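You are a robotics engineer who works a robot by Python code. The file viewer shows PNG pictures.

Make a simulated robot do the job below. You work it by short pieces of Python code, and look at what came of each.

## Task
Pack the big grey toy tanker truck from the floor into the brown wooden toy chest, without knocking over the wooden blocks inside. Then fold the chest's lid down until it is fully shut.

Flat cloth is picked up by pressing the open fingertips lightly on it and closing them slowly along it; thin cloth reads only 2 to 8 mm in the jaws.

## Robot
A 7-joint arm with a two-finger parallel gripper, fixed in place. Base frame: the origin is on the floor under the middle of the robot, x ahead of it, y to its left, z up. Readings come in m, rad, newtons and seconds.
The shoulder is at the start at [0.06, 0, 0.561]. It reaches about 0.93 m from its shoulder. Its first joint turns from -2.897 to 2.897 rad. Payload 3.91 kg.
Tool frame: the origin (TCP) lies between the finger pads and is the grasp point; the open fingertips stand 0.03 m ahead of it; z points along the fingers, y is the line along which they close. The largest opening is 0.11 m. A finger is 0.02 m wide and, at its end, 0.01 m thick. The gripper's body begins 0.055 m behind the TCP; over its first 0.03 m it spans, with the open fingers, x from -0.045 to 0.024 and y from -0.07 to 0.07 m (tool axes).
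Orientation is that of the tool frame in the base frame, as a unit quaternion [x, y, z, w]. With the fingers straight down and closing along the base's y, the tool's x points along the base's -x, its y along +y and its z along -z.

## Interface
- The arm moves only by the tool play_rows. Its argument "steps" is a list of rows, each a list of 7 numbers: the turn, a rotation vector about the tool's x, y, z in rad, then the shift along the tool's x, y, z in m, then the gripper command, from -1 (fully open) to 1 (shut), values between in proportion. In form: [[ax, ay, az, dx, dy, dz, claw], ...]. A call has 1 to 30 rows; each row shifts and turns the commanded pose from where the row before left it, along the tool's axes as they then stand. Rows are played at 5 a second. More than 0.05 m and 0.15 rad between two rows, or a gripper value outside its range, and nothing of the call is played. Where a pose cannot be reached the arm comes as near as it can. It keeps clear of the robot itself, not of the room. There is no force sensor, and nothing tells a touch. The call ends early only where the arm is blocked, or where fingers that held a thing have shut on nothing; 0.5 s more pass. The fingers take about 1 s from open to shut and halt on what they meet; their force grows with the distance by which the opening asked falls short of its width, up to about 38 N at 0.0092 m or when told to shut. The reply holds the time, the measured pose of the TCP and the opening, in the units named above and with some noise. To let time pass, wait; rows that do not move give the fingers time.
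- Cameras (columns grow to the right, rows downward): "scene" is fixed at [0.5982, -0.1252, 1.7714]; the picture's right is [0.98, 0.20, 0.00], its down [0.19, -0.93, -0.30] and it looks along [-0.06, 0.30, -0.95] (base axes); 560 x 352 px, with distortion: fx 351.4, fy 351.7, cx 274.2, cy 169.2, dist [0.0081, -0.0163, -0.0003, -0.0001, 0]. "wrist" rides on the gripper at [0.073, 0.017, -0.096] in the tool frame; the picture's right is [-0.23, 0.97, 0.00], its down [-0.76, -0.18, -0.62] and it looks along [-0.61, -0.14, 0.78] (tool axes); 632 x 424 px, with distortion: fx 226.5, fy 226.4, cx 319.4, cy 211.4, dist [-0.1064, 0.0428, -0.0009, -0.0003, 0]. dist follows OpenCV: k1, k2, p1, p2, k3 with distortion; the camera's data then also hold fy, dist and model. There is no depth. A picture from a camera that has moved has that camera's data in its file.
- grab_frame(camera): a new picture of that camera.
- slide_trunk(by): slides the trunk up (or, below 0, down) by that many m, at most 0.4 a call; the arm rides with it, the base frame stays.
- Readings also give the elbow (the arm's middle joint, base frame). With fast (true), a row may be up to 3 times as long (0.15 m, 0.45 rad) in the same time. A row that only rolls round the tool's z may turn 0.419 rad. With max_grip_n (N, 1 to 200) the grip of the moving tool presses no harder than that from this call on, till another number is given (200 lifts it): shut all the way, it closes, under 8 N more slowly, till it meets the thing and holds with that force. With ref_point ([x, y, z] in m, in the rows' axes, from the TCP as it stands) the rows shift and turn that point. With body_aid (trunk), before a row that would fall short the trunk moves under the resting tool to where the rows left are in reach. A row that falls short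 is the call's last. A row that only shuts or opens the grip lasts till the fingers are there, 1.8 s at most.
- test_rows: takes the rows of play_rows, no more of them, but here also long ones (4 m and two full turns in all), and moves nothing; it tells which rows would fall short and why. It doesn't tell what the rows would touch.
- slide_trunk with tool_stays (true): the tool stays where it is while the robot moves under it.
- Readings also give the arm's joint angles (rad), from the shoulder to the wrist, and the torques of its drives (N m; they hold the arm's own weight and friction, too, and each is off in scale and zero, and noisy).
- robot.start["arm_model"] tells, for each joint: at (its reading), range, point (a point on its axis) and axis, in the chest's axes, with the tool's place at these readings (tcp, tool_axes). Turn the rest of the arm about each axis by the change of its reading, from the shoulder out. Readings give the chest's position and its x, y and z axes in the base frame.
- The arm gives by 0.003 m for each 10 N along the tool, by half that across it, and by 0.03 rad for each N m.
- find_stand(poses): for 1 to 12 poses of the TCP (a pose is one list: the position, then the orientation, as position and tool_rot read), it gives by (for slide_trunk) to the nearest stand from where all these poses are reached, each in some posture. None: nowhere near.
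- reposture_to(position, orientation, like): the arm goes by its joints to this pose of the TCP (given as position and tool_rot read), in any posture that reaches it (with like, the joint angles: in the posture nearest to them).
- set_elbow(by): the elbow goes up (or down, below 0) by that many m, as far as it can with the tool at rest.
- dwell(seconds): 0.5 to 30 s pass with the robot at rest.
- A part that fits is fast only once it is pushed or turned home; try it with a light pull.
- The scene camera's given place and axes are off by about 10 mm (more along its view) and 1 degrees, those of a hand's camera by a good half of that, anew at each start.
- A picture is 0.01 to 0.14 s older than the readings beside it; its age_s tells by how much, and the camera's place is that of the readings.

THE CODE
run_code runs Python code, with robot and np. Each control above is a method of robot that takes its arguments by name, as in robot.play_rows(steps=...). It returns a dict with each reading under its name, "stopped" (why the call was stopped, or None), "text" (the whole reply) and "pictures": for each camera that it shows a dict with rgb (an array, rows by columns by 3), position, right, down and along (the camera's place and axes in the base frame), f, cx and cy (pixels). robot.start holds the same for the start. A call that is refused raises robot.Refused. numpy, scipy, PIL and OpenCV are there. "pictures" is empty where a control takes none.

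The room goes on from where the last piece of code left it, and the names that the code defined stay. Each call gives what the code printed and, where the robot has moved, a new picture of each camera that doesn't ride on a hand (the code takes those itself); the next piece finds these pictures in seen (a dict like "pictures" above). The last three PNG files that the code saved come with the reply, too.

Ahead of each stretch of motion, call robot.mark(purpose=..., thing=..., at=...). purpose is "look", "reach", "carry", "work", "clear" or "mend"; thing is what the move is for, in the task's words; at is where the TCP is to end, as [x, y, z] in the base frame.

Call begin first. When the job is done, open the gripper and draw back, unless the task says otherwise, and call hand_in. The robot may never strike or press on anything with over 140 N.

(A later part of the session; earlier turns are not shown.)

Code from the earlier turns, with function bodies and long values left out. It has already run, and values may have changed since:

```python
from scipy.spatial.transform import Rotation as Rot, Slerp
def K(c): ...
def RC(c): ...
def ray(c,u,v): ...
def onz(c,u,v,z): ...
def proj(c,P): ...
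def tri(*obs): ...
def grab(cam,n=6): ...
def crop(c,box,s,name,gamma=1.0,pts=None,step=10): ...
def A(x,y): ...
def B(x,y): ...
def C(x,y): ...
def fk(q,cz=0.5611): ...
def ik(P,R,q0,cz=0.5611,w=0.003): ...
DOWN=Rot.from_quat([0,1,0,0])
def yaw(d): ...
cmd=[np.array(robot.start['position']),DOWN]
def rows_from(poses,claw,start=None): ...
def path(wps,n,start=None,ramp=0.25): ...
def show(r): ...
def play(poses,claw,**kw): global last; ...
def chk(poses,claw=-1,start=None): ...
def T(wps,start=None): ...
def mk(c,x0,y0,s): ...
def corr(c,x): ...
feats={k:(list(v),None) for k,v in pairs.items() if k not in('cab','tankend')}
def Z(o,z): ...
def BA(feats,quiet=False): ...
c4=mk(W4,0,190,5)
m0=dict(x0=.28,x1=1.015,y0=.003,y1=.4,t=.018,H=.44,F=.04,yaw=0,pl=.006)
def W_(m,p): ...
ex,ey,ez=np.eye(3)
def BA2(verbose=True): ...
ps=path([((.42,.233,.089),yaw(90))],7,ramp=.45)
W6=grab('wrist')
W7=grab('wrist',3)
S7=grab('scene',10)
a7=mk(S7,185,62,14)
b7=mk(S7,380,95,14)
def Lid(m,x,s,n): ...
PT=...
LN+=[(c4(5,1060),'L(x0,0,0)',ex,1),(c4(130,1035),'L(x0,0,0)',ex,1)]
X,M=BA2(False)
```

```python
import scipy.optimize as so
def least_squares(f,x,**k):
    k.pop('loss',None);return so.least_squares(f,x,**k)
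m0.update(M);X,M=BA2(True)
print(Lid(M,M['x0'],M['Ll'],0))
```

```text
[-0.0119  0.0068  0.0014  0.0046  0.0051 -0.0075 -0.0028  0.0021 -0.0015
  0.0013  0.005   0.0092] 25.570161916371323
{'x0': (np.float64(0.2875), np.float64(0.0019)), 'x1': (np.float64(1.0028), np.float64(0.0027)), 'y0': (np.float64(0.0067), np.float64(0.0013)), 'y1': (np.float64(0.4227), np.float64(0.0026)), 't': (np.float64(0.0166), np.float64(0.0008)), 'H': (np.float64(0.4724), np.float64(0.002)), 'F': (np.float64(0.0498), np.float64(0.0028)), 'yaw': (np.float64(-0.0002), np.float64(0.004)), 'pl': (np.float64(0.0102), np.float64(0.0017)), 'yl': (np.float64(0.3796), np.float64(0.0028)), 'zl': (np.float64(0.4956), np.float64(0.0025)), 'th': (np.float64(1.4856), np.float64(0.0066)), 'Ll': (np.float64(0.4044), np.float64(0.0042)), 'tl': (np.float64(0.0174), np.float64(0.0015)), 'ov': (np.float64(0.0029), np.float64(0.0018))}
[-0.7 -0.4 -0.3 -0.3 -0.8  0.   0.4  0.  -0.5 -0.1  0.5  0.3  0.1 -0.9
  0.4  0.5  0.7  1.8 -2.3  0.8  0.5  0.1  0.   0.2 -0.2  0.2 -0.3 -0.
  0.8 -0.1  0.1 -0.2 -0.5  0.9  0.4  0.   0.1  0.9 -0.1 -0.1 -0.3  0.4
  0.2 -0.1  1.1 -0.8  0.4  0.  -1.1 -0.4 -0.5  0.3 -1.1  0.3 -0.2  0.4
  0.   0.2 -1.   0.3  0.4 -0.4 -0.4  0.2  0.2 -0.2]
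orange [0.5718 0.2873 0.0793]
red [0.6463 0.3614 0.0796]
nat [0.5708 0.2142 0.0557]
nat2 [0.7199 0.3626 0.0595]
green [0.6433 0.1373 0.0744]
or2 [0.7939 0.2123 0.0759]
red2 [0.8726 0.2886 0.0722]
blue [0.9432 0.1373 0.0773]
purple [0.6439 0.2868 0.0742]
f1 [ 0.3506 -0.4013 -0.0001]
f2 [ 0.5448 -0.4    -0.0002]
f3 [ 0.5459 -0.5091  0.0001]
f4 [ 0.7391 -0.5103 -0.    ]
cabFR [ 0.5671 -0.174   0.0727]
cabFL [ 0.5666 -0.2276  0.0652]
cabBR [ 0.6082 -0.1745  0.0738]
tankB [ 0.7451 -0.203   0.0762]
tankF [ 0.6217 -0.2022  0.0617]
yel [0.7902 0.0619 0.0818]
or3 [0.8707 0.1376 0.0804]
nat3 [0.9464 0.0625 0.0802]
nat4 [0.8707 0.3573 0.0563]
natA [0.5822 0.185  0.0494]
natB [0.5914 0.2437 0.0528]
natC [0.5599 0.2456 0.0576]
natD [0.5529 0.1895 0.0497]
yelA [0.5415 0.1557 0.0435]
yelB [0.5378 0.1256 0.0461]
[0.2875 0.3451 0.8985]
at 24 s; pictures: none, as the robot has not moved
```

```python
HG=np.array([.399,.493])  # hinge y,z
def lidpose(x,thd,s,n=-.009,beta=0,phi=0):
    th=np.radians(thd);d=np.array([0,-np.cos(th),np.sin(th)]);nn=np.array([0,np.sin(th),np.cos(th)])
    P=np.array([x,*HG])+s*d+n*nn
    return P,Rot.from_euler('x',90-thd-phi,degrees=True)*DOWN*Rot.from_euler('y',-beta,degrees=True)
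def clear(q,cz,thd):
    _,_,pts=fk(q,cz);th=np.radians(thd);d=np.array([0,-np.cos(th),np.sin(th)]);nn=np.array([0,np.sin(th),np.cos(th)])
    Q=np.concatenate([np.linspace(pts[a],pts[b],12) for a,b in((1,3),(3,4),(4,5))])
    L=np.c_[Q[:,0],(Q-[0,*HG])@d,(Q-[0,*HG])@nn]
    a=np.linalg.norm(L-np.clip(L,[.284,0,-.02],[1.006,.408,0]),axis=1).min()
    b=np.linalg.norm(Q-np.clip(Q,[.287,.006,0],[1.003,.423,.473]),axis=1).min()
    return round(a,3),round(b,3)
for cz in(.561,.63):
  for x,be in[(.36,0),(.42,0),(.42,20),(.48,20),(.48,35),(.55,35)]:
    q=np.array([-.8,.6,0,.8,0,1.7,.8]);print(cz,x,be)
    for thd,s in[(85,.455),(85,.405),(65,.405),(45,.405),(25,.405),(10,.405),(0,.43),(0,.48)]:
        q,e=ik(*lidpose(x,thd,s,beta=be),q,cz)
        if (thd,s) in[(85,.455),(45,.405),(0,.43),(0,.48)]: print('   ',thd,s,np.round(q,2),round(e,4),clear(q,cz,thd))
```

```text
0.561 0.36 0
    85 0.455 [-0.76  0.34  0.15  0.63  0.    2.01  0.9 ] 0.0272 (np.float64(0.196), np.float64(0.244))
    45 0.405 [-0.48 -0.25 -0.48  1.95  0.67  1.44 -0.08] 0.0001 (np.float64(0.202), np.float64(0.244))
    0 0.43 [ 0.25  0.8  -0.47  2.22  1.    1.95 -1.6 ] 0.0 (np.float64(0.199), np.float64(0.218))
    0 0.48 [ 0.34  0.83 -0.49  2.11  0.92  2.01 -1.59] 0.0 (np.float64(0.198), np.float64(0.217))
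0.561 0.42 0
    85 0.455 [-0.7   0.44  0.13  0.48  0.    2.01  0.81] 0.0402 (np.float64(0.183), np.float64(0.244))
    45 0.405 [-0.25 -0.06 -0.33  1.8   0.76  1.51 -0.17] 0.0001 (np.float64(0.202), np.float64(0.244))
    0 0.43 [ 0.33  0.8  -0.3   2.06  1.09  1.91 -1.41] 0.0 (np.float64(0.2), np.float64(0.218))
    0 0.48 [ 0.4   0.84 -0.33  1.96  1.03  1.98 -1.4 ] 0.0 (np.float64(0.198), np.float64(0.217))
0.561 0.42 20
    85 0.455 [-0.89  0.51 -0.15  0.31 -0.12  2.01  0.72] 0.0026 (np.float64(0.159), np.float64(0.244))
    45 0.405 [-0.97 -0.4  -0.77  2.    0.46  0.94  0.13] 0.0001 (np.float64(0.19), np.float64(0.244))
    0 0.43 [-1.47 -1.44 -1.88  2.27  0.3   0.69 -0.51] 0.0 (np.float64(0.215), np.float64(0.23))
    0 0.48 [-1.42 -1.41 -1.9   2.17  0.28  0.85 -0.48] 0.0 (np.float64(0.234), np.float64(0.244))
0.561 0.48 20
    85 0.455 [-0.78  0.59 -0.1   0.21 -0.11  1.95  0.65] 0.0213 (np.float64(0.148), np.float64(0.241))
    45 0.405 [-0.5  -0.1  -0.53  1.85  0.79  1.11 -0.16] 0.0001 (np.float64(0.19), np.float64(0.244))
    0 0.43 [ 0.2   0.82 -0.43  2.11  1.49  1.91 -1.35] 0.0 (np.float64(0.195), np.float64(0.214))
    0 0.48 [ 0.28  0.86 -0.46  2.01  1.43  1.97 -1.32] 0.0 (np.float64(0.192), np.float64(0.212))
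0.561 0.48 35
    85 0.455 [-0.89  0.42 -0.13  0.55 -0.31  1.66  0.7 ] 0.0 (np.float64(0.163), np.float64(0.244))
    45 0.405 [-1.19 -0.42 -0.89  2.02  0.27  0.58  0.29] 0.0001 (np.float64(0.165), np.float64(0.244))
    0 0.43 [-1.53 -1.47 -1.87  2.28  0.66  0.41 -0.82] 0.0002 (np.float64(0.19), np.float64(0.205))
    0 0.48 [-1.49 -1.39 -1.92  2.19  0.61  0.58 -0.75] 0.0 (np.float64(0.234), np.float64(0.244))
0.561 0.55 35
    85 0.455 [-0.76  0.64 -0.17  0.21 -0.2   1.7   0.59] 0.0155 (np.float64(0.134), np.float64(0.238))
    45 0.405 [-0.48 -0.03 -0.5   1.84  0.92  0.81 -0.24] 0.0001 (np.float64(0.165), np.float64(0.244))
    0 0.43 [ 0.17  0.81 -0.37  2.09  1.82  1.77 -1.24] 0.0 (np.float64(0.175), np.float64(0.196))
    0 0.48 [ 0.25  0.85 -0.41  2.    1.75  1.83 -1.2 ] 0.0 (np.float64(0.192), np.float64(0.212))
0.63 0.36 0
    85 0.455 [-0.82  0.3   0.02  0.86  0.05  1.92  0.87] 0.0 (np.float64(0.224), np.float64(0.276))
    45 0.405 [-0.6  -0.24 -0.61  2.13  0.68  1.29 -0.21] 0.0001 (np.float64(0.202), np.float64(0.276))
    0 0.43 [ 0.29  0.99 -0.42  2.16  1.03  1.89 -1.71] 0.0 (np.float64(0.213), np.float64(0.233))
    0 0.48 [ 0.36  1.02 -0.46  2.05  0.95  1.95 -1.7 ] 0.0 (np.float64(0.231), np.float64(0.252))
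0.63 0.42 0
    85 0.455 [-0.71  0.47  0.09  0.59  0.02  2.01  0.8 ] 0.0029 (np.float64(0.203), np.float64(0.276))
    45 0.405 [-0.27 -0.03 -0.37  1.97  0.79  1.38 -0.32] 0.0001 (np.float64(0.202), np.float64(0.276))
    0 0.43 [ 0.37  0.98 -0.25  2.    1.09  1.84 -1.51] 0.0 (np.float64(0.217), np.float64(0.237))
    0 0.48 [ 0.44  1.01 -0.29  1.9   1.02  1.91 -1.48] 0.0 (np.float64(0.235), np.float64(0.255))
0.63 0.42 20
    85 0.455 [-0.87  0.26 -0.02  0.96 -0.2   1.62  0.83] 0.0 (np.float64(0.22), np.float64(0.276))
    45 0.405 [-1.04 -0.4  -0.88  2.17  0.53  0.78 -0.03] 0.0001 (np.float64(0.19), np.float64(0.276))
    0 0.43 [-1.55 -1.47 -2.09  2.2   0.37  0.73 -0.75] 0.0 (np.float64(0.215), np.float64(0.23))
    0 0.48 [-1.51 -1.43 -2.11  2.1   0.35  0.89 -0.72] 0.0 (np.float64(0.263), np.float64(0.276))
0.63 0.48 20
    85 0.455 [-0.79  0.42 -0.06  0.72 -0.15  1.69  0.71] 0.0 (np.float64(0.203), np.float64(0.276))
    45 0.405 [-0.47 -0.06 -0.52  2.02  0.9   1.   -0.36] 0.0001 (np.float64(0.19), np.float64(0.276))
    0 0.43 [ 0.28  0.98 -0.33  2.05  1.49  1.86 -1.46] 0.0 (np.float64(0.202), np.float64(0.222))
    0 0.48 [ 0.35  1.01 -0.37  1.95  1.42  1.91 -1.42] 0.0 (np.float64(0.231), np.float64(0.252))
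0.63 0.48 35
    85 0.455 [-0.88  0.25 -0.06  1.05 -0.38  1.36  0.84] 0.0001 (np.float64(0.204), np.float64(0.276))
    45 0.405 [-1.4  -0.52 -1.07  2.18  0.1   0.38  0.37] 0.0001 (np.float64(0.165), np.float64(0.276))
    0 0.43 [-1.62 -1.47 -2.09  2.22  0.85  0.52 -1.15] 0.0002 (np.float64(0.19), np.float64(0.205))
    0 0.48 [-1.6  -1.39 -2.14  2.12  0.78  0.69 -1.05] 0.0 (np.float64(0.24), np.float64(0.255))
0.63 0.55 35
    85 0.455 [-0.8   0.44 -0.12  0.77 -0.27  1.41  0.7 ] 0.0 (np.float64(0.189), np.float64(0.276))
    45 0.405 [-0.4   0.02 -0.44  1.99  1.13  0.73 -0.51] 0.0002 (np.float64(0.165), np.float64(0.276))
    0 0.43 [ 0.26  0.97 -0.27  2.02  1.81  1.75 -1.37] 0.0 (np.float64(0.181), np.float64(0.201))
    0 0.48 [ 0.33  1.   -0.31  1.94  1.74  1.8  -1.31] 0.0 (np.float64(0.224), np.float64(0.245))
at 24 s; pictures: none, as the robot has not moved
```

```python
robot.mark(purpose='clear',thing='grey toy tanker truck',at=[.42,.234,.16])
r=robot.slide_trunk(by=.07);show(r)
cmd[0]=np.array(r['position'])
XL,BE=.425,8
Pg,Rg=lidpose(XL,85,.405,beta=BE);Pp,_=lidpose(XL-.008,85,.462,beta=BE)
print(Pg,Pp)
ps=path([((.42,.225,.32),yaw(86)),((.42,.2,.6),yaw(48)),((.418,.195,.84),Rot.from_euler('z',10,degrees=True)*Rg),((.417,.23,.945),Rg)],25,ramp=.22)
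chk(ps)
T([(ps[12][0],ps[12][1]),ps[-1],(Pp,Rg),(Pg,Rg)]+[lidpose(XL,a,.405,beta=BE) for a in range(80,5,-5)]+[lidpose(XL,0,.43,beta=BE),lidpose(XL,0,.48,beta=BE)])
```

```text
{'stopped': None, 't': 25.6, 'position': [0.42, 0.2351, 0.1595], 'tool_rot': [0.708, -0.706, 0.0, 0.002], 'opening': 0.1101, 'joint angles': [-0.552, 1.264, 0.028, 1.813, -0.379, 0.07, -0.634], 'joint torques': [-0.14, -25.58, -0.21, -1.2, 0.06, 0.01, -0.06], 'elbow': [0.3696, 0.194, 0.708], 'chest position': [0.0011, 0.0022, 0.6324]}
[0.425  0.3547 0.8957] [0.417  0.3498 0.9525]
max 0.1163162039287795 0.040946759904766185
every row is in reach
every row is in reach
at 26 s; pictures: scene
```

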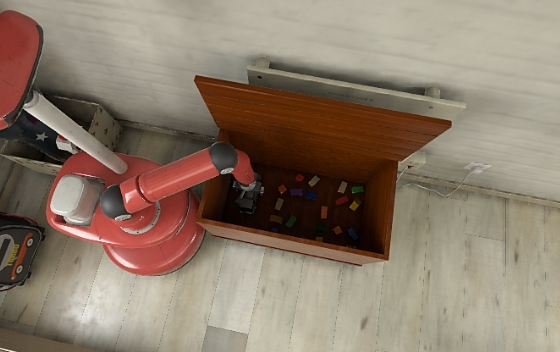

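```python
robot.mark(purpose='reach',thing="chest's lid",at=Pg.tolist())
r=play(ps,[-1]*15+list(np.linspace(-1,-.3,10)))
W8=grab('wrist');S8=grab('scene',4)
crop(W8,(0,0,632,424),2,'w.png',0.6,step=50)
crop(S8,(100,0,460,280),4,'a.png',0.7,step=20)
```

```text
{'stopped': None, 't': 31.7, 'position': [0.417, 0.2286, 0.9457], 'tool_rot': [0.002, 0.997, 0.041, 0.067], 'opening': 0.072, 'joint angles': [-0.408, 0.098, 0.185, 1.147, -0.026, 1.738, 0.59], 'joint torques': [-0.1, -12.99, -0.3, -7.45, 0.06, -0.21, -0.08], 'elbow': [0.128, 0.0387, 1.0024], 'chest position': [0.0003, 0.0012, 0.6313]}
err [ 0.     -0.0014  0.0007] [ 0.0049  0.0055 -0.0022]
at 32 s; pictures: scene, w.png, a.png
```

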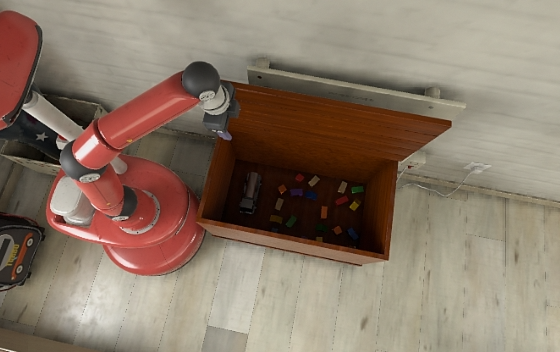

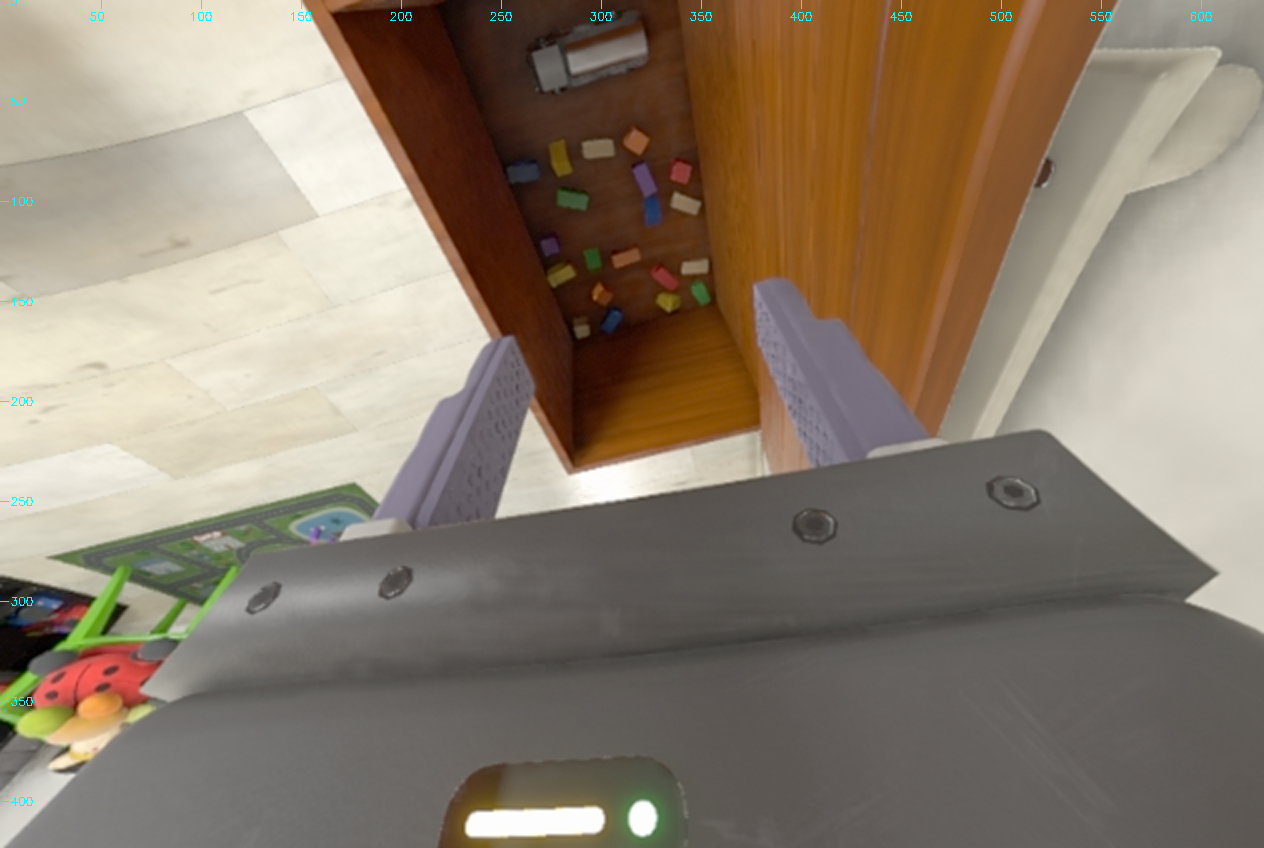

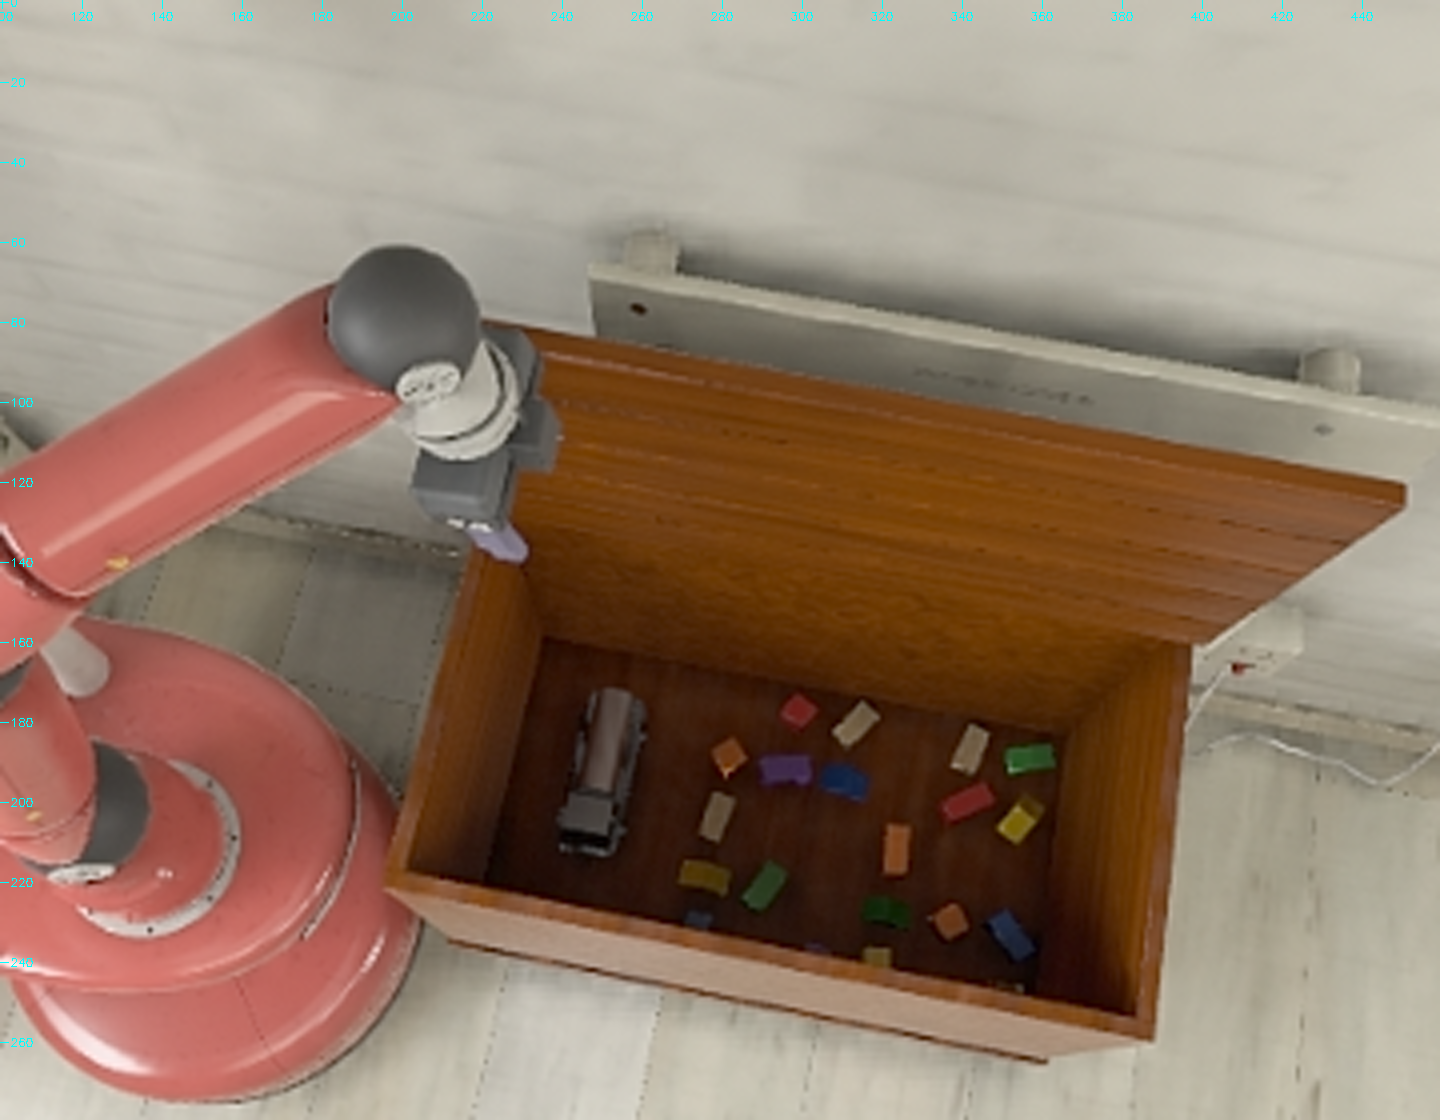

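```python
w8=mk(W8,0,0,2)
def overlay(c,name,th=None,box=(0,0,632,424),s=2,gamma=.6):
    m=dict(M);cc=corr(c,X);P=[]
    for x in np.linspace(m['x0'],m['x1'],25):
        if th is None: P+=[Lid(m,x,m['Ll'],0),Lid(m,x,m['Ll'],m['tl']),Lid(m,x,0,0)]
        else: P+=[lidpose(x,th,SL,n)[0] for n in(N0,N1)]
        P+=[[x,m['y0'],m['H']]]
    P=np.array(P);P=P[((P-cc['position'])@cc['along'])/np.linalg.norm(P-cc['position'],axis=1)>.45]
    crop(c,box,s,name,gamma,pts=proj(cc,P),step=50)
overlay(W8,'w.png')
crop(W8,(400,0,600,230),5,'a.png',.7,step=20)
crop(W8,(270,130,430,250),7,'b.png',.7,step=20)
```

```text
at 32 s; pictures: w.png, a.png, b.png
```

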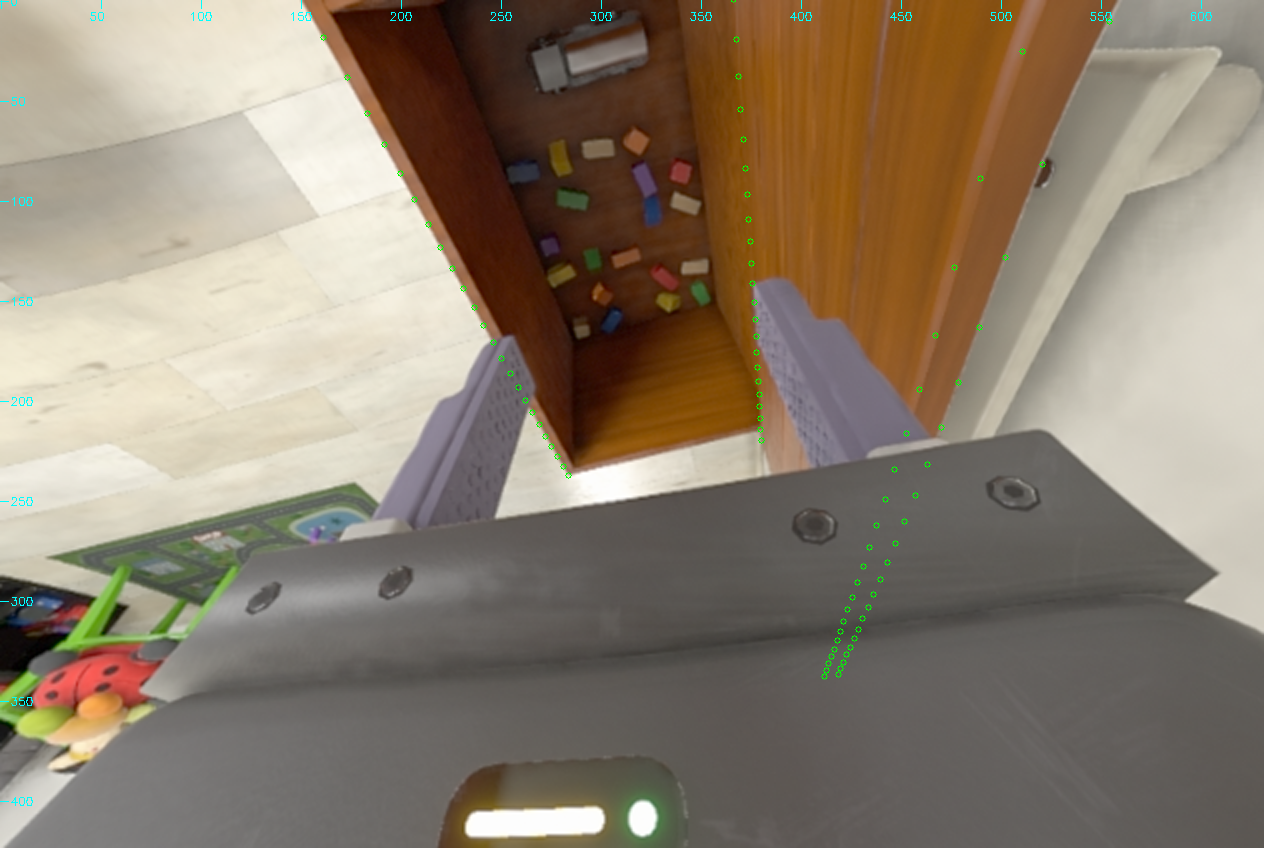

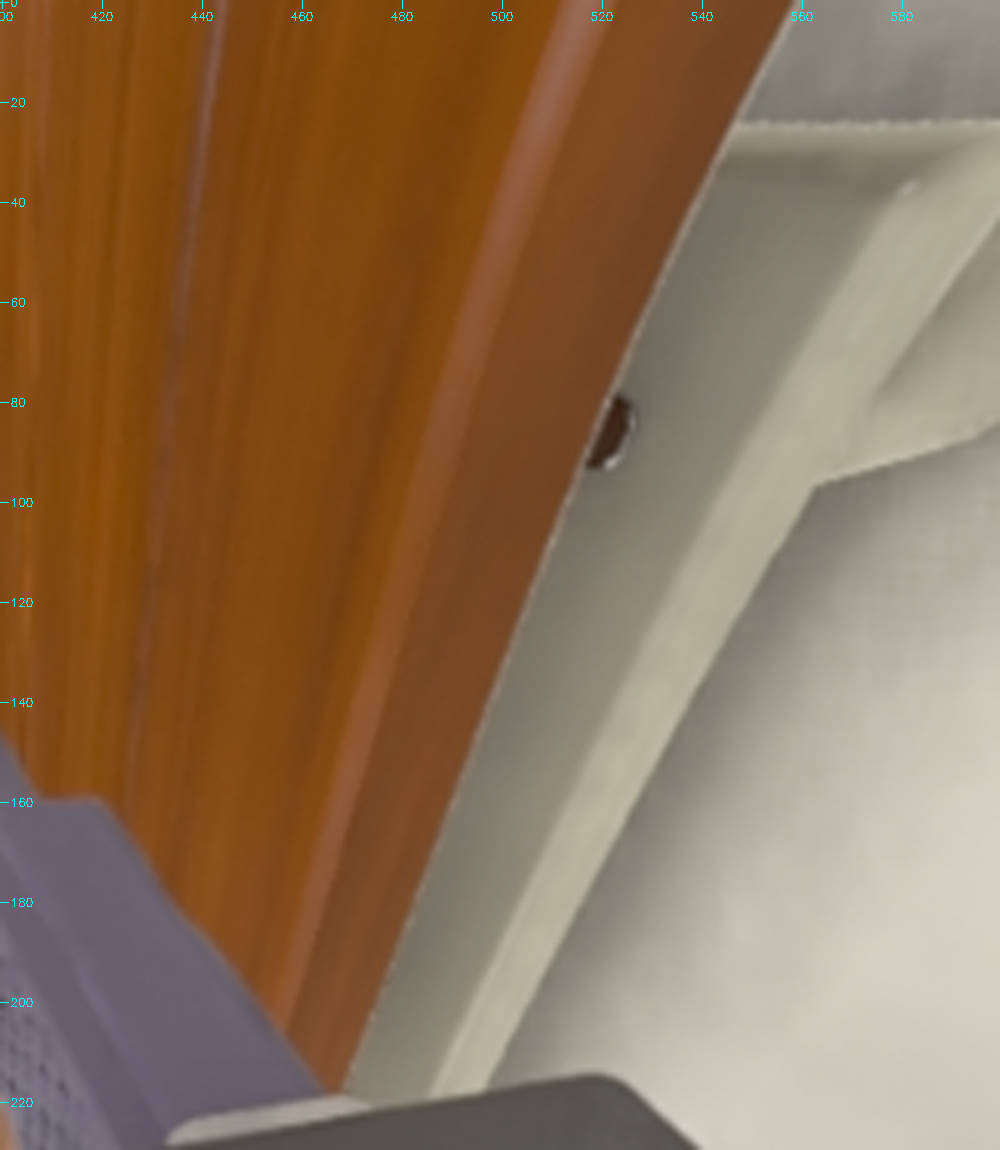

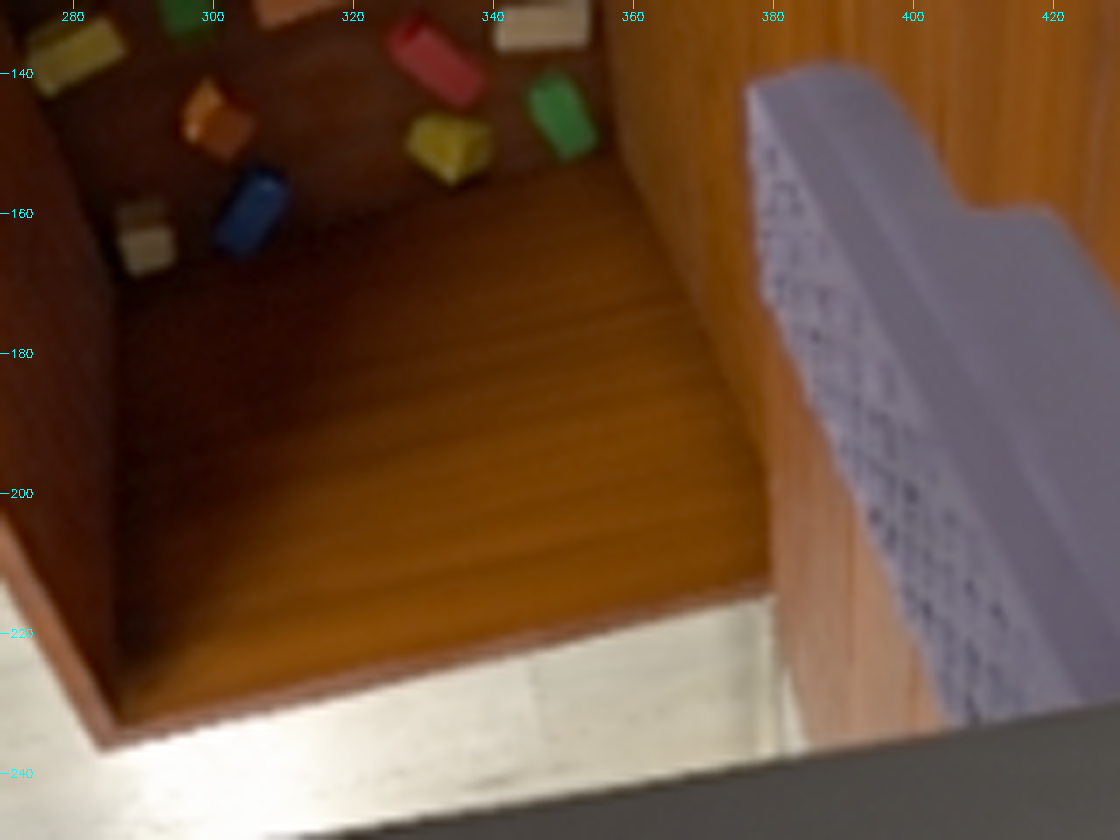

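```python
a8=mk(W8,400,0,5);b8=mk(W8,270,130,7)
LN+=[(a8(588,2),'L(x0,Ll,0)',ex,1),(a8(285,1005),'L(x0,Ll,0)',ex,1),(a8(788,2),'L(x0,Ll-.001,tl-.001)',ex,1),(a8(342,1090),'L(x0,Ll-.001,tl-.001)',ex,1),(b8(770,595),'x1,y0,H',ey,.7),(w8(303,2),'x0,y0,H',ex,.7),(b8(771,500),'L(x0,0,0)',ex,1)]
PT+=[(b8(103,752),'x1,y0,H',.7),(b8(119,722),'x1-t,y0+t,H',.7),(w8(332,13),'x0+t,y0+t,H',1),(b8(776,632),'L(x1+ov,0,0)',1.5)]
feats['or2'][0].append(w8(626,258));feats['nat2'][0].append(w8(685,203));feats['nat'][0].append(w8(598,149));feats['f1'][0].append(w8(243,111));feats['f2'][0].append(w8(318,216))
m0.update(M);X,M=BA2(False)
print(Lid(M,M['x0'],M['Ll'],M['tl']/2),Lid(M,M['x0'],0,M['tl']))
```

```text
[-0.0124  0.0063  0.0009  0.0053  0.0045 -0.0055 -0.004   0.0017 -0.0015
  0.0013  0.0049  0.0089] 30.164400780841543
{'x0': (np.float64(0.2882), np.float64(0.0015)), 'x1': (np.float64(1.002), np.float64(0.0022)), 'y0': (np.float64(0.0069), np.float64(0.0012)), 'y1': (np.float64(0.4219), np.float64(0.0023)), 't': (np.float64(0.0169), np.float64(0.0007)), 'H': (np.float64(0.4728), np.float64(0.0018)), 'F': (np.float64(0.0515), np.float64(0.0025)), 'yaw': (np.float64(0.0003), np.float64(0.0037)), 'pl': (np.float64(0.0104), np.float64(0.0017)), 'yl': (np.float64(0.3793), np.float64(0.0022)), 'zl': (np.float64(0.4961), np.float64(0.0023)), 'th': (np.float64(1.4835), np.float64(0.006)), 'Ll': (np.float64(0.4045), np.float64(0.0036)), 'tl': (np.float64(0.0186), np.float64(0.0009)), 'ov': (np.float64(0.0027), np.float64(0.0017))}
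[0.2882 0.3533 0.8998] [0.2882 0.3978 0.4977]
at 32 s; pictures: none, as the robot has not moved
```

```python
HG=np.array([.404,.497]);NM=-.015;SL=.4055;N0,N1=NM-.0093,NM+.0093
cmd[0]=np.array([.417,.229,.9455])
Pg,Rg=lidpose(XL,85,.403,NM,beta=BE)
robot.mark(purpose='reach',thing="chest's lid",at=Pg.tolist())
ps=path([((.417,.315,.953),Rg),((.418,.346,.942),Rg),(Pg,Rg)],11,ramp=.35)
chk(ps,-.3)
r=play(ps,-.3)
W9=grab('wrist',3);overlay(W9,'w.png',85)
```

```text
max 1.517824958109156e-17 0.023699013664515618
every row is in reach
{'stopped': None, 't': 34.3, 'position': [0.4252, 0.3549, 0.8986], 'tool_rot': [0.002, 0.997, 0.041, 0.067], 'opening': 0.072, 'joint angles': [-0.616, 0.316, 0.264, 1.004, -0.133, 1.677, 0.841], 'joint torques': [0.18, -17.74, 0.21, -7.89, 0.01, -0.05, -0.13], 'elbow': [0.1784, 0.0958, 0.979], 'chest position': [0.0005, 0.0017, 0.6313]}
err [0.0002 0.001  0.0014] [ 0.0049  0.0055 -0.0022]
at 34 s; pictures: scene, w.png
```

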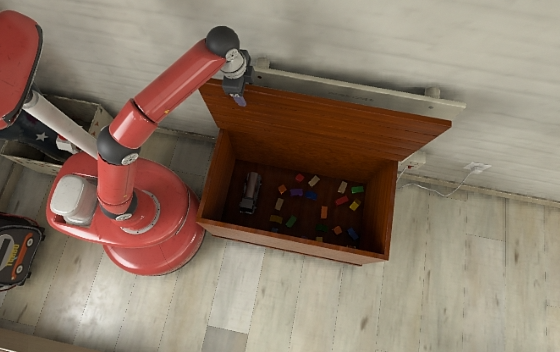

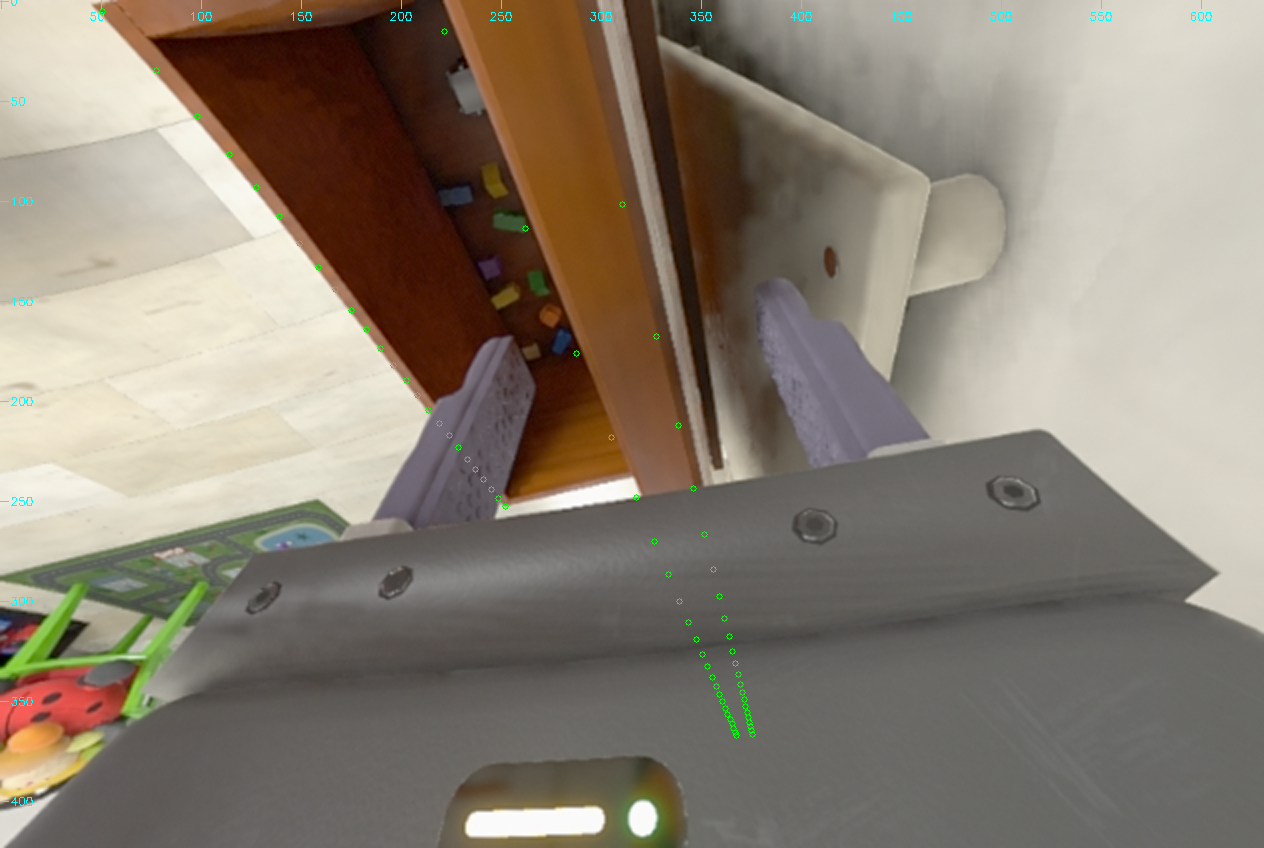

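```python
r=play([tuple(cmd)],1,max_grip_n=20)
W10=grab('wrist',3)
def arc(a0,a1,n,s0,s1=None,ramp=.3,n0=None,n1=None):
    t=(np.arange(n)+.5)/n;v=np.minimum(1,np.minimum(t,1-t)/ramp);u=np.cumsum(v)/v.sum()
    s1=s0 if s1 is None else s1;n0=NM if n0 is None else n0;n1=n0 if n1 is None else n1
    return [lidpose(XL,a0+(a1-a0)*x,s0+(s1-s0)*x,n0+(n1-n0)*x,beta=BE) for x in u]
if .012<r['opening']<.024:
    robot.mark(purpose='work',thing="chest's lid",at=lidpose(XL,0,.425,NM)[0].tolist())
    ps=arc(85,52,14,.403);chk(ps,1)
    r=play(ps,1)
W11=grab('wrist',3);overlay(W10,'a.png',85);overlay(W11,'w.png',52)
S11=grab('scene',3);overlay(S11,'b.png',52,(150,60,470,290),4)
```

```text
{'stopped': None, 't': 36.8, 'position': [0.4246, 0.3559, 0.8988], 'tool_rot': [0.003, 0.996, 0.044, 0.072], 'opening': 0.022, 'joint angles': [-0.614, 0.312, 0.264, 1.009, -0.131, 1.669, 0.843], 'joint torques': [0.66, -18.84, -0.05, -7.4, -0.26, -0.22, -0.13], 'elbow': [0.1769, 0.0946, 0.9743], 'chest position': [-0.0001, 0.0022, 0.6323]}
err [-0.0004  0.002   0.0016] [-0.001  -0.0047 -0.0002]
max 0.0587142316326249 0.023674819130395295
every row is in reach
{'stopped': None, 't': 39.9, 'position': [0.4249, 0.144, 0.8081], 'tool_rot': [0.024, 0.942, 0.327, 0.067], 'opening': 0.022, 'joint angles': [-0.173, -0.127, -0.11, 1.925, 0.686, 1.211, -0.096], 'joint torques': [0.12, -7.69, -0.39, -7.83, 0.3, -0.22, -0.02], 'elbow': [0.0511, -0.0049, 1.0091], 'chest position': [0.0002, 0.0003, 0.6322]}
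err [-0.0001 -0.0001  0.0028] [-0.0049 -0.0029  0.0021]
at 40 s; pictures: scene, a.png, w.png, b.png
```

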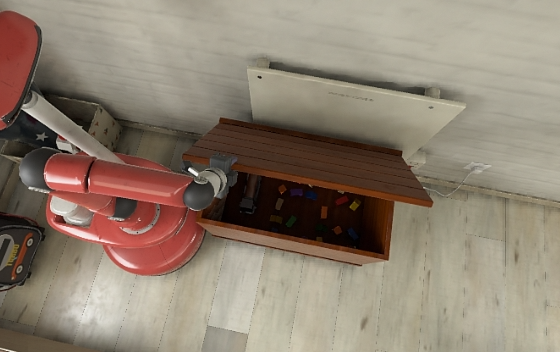

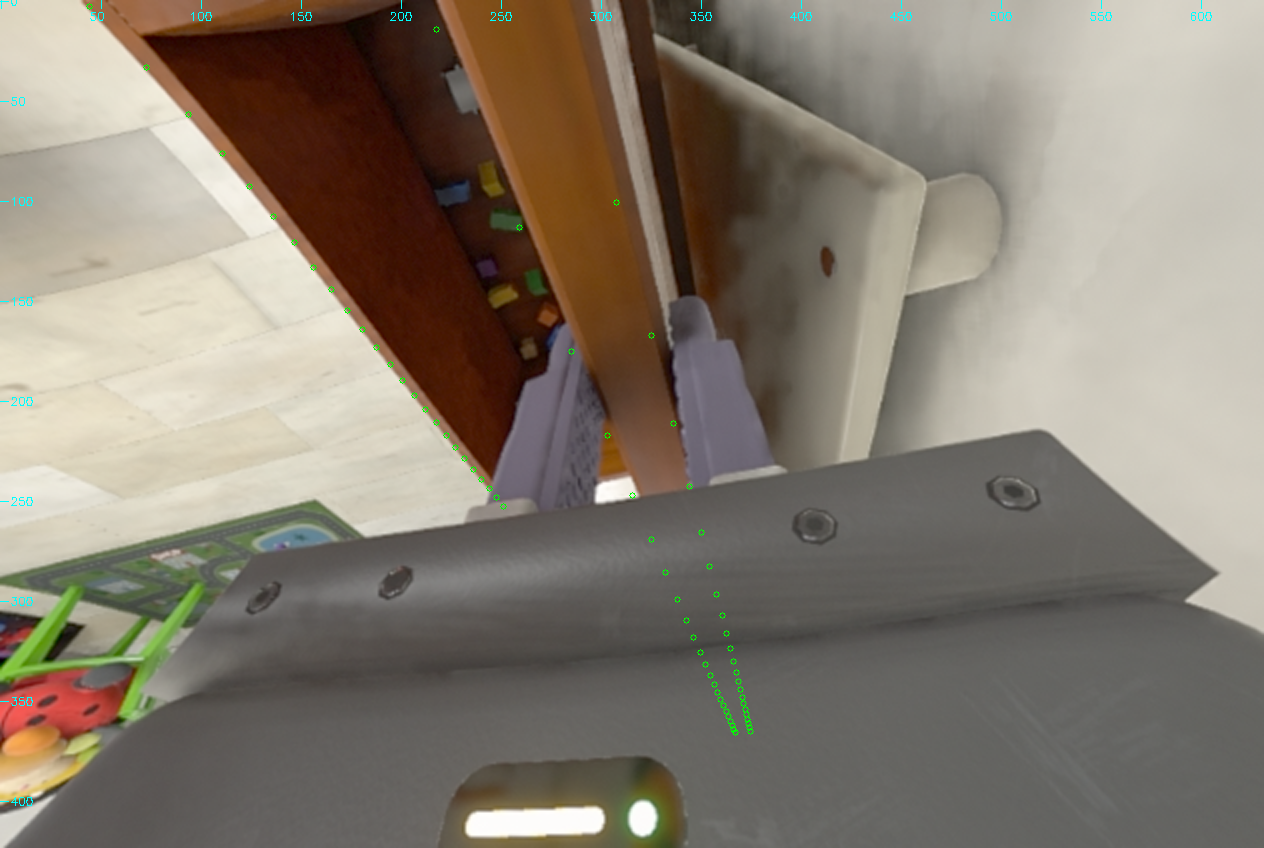

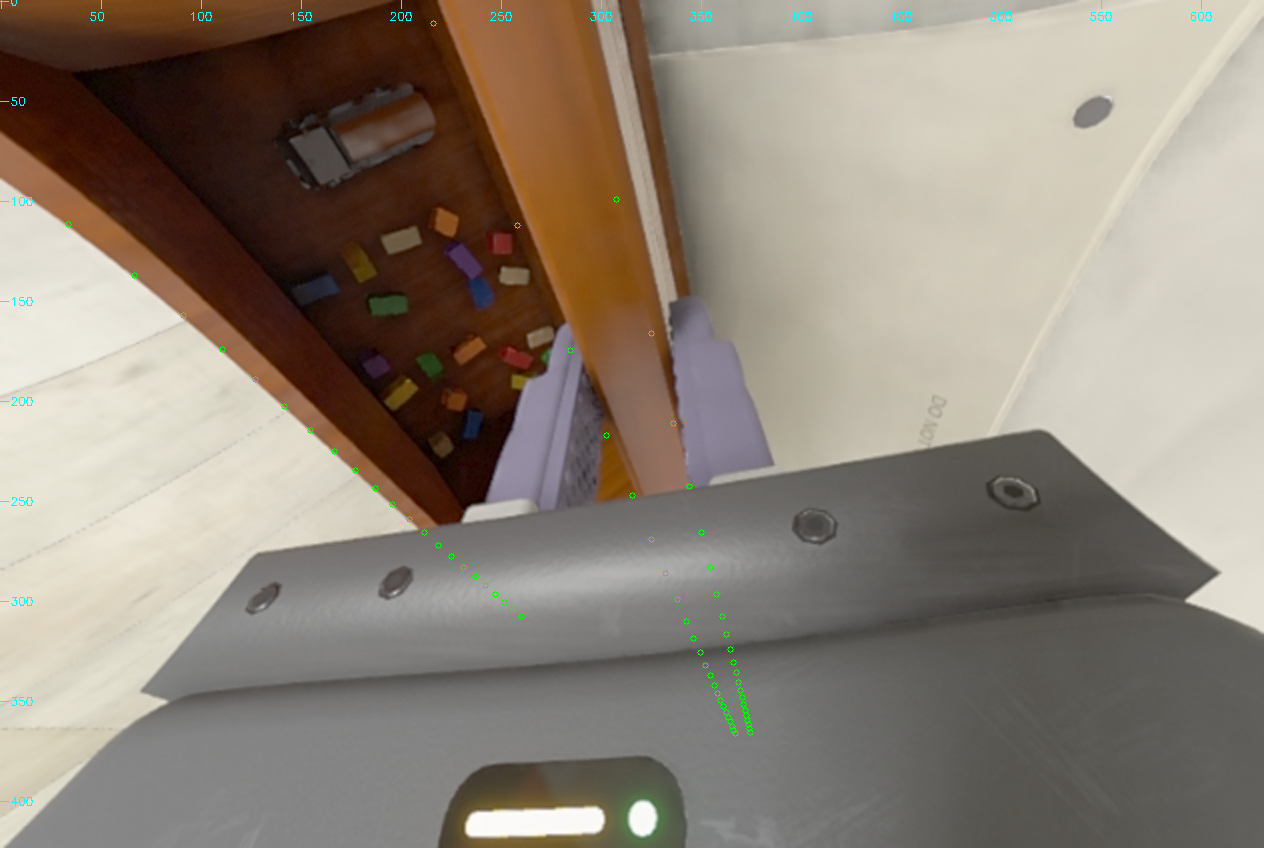

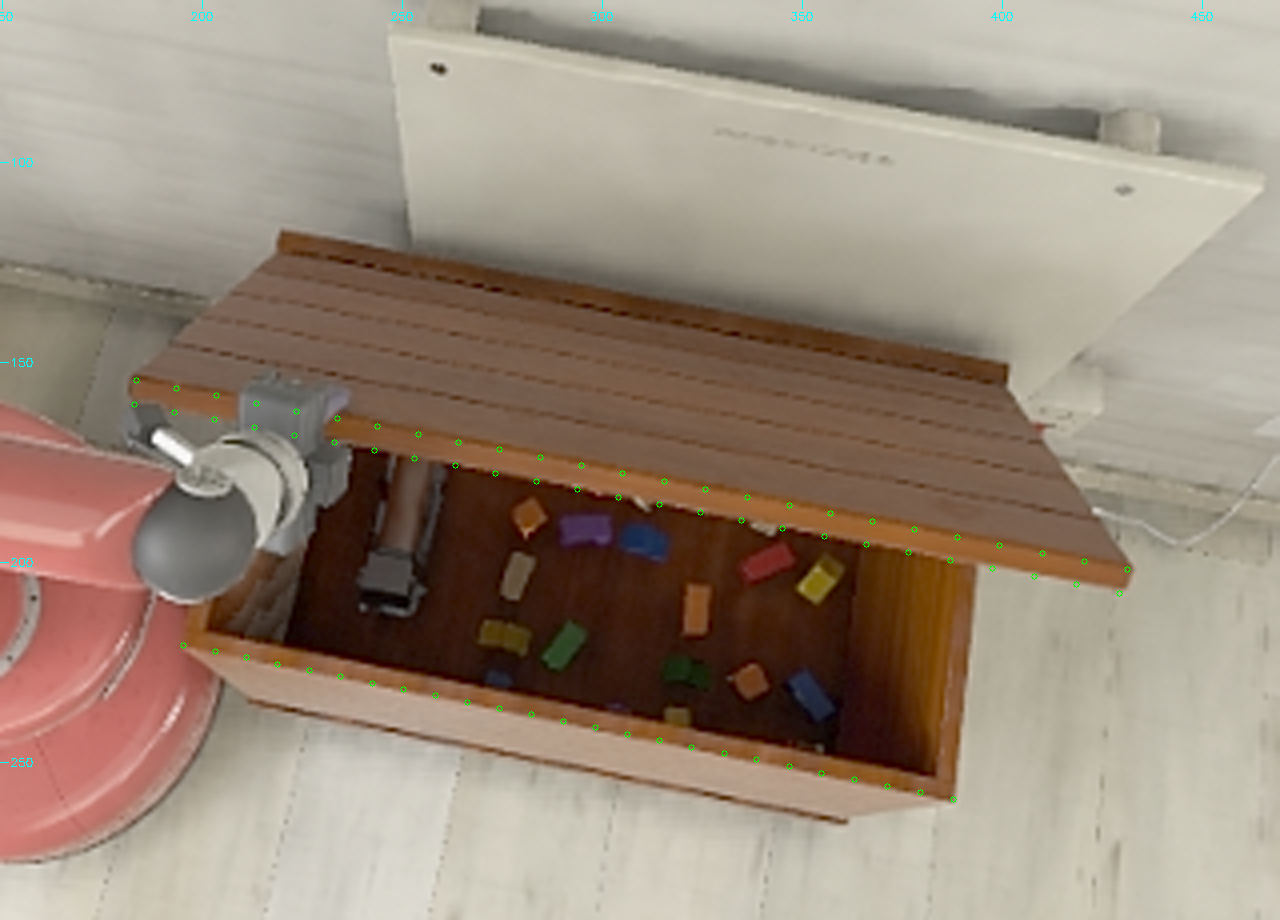

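```python
cmd[0]=cmd[0]+np.array([0,0,.0012])
ps=arc(52,7,19,.4035);chk(ps,1)
r=play(ps,1)
W12=grab('wrist',4);overlay(W12,'w.png',7)
S12=grab('scene',4);overlay(S12,'b.png',7,(100,90,440,330),4)
```

```text
max 0.05898247076897863 0.023812414113912852
every row is in reach
{'stopped': None, 't': 44.1, 'position': [0.4242, 0.0005, 0.5308], 'tool_rot': [0.048, 0.743, 0.666, 0.052], 'opening': 0.0221, 'joint angles': [0.276, 0.759, -0.305, 2.192, 1.237, 1.73, -1.461], 'joint torques': [-1.34, -21.67, -0.38, -0.58, -0.78, 1.33, -0.22], 'elbow': [0.3334, -0.0892, 0.8769], 'chest position': [0.0013, -0.0001, 0.6295]}
err [-0.0008 -0.0012 -0.0005] [-0.0127 -0.002   0.0039]
at 44 s; pictures: scene, w.png, b.png
```

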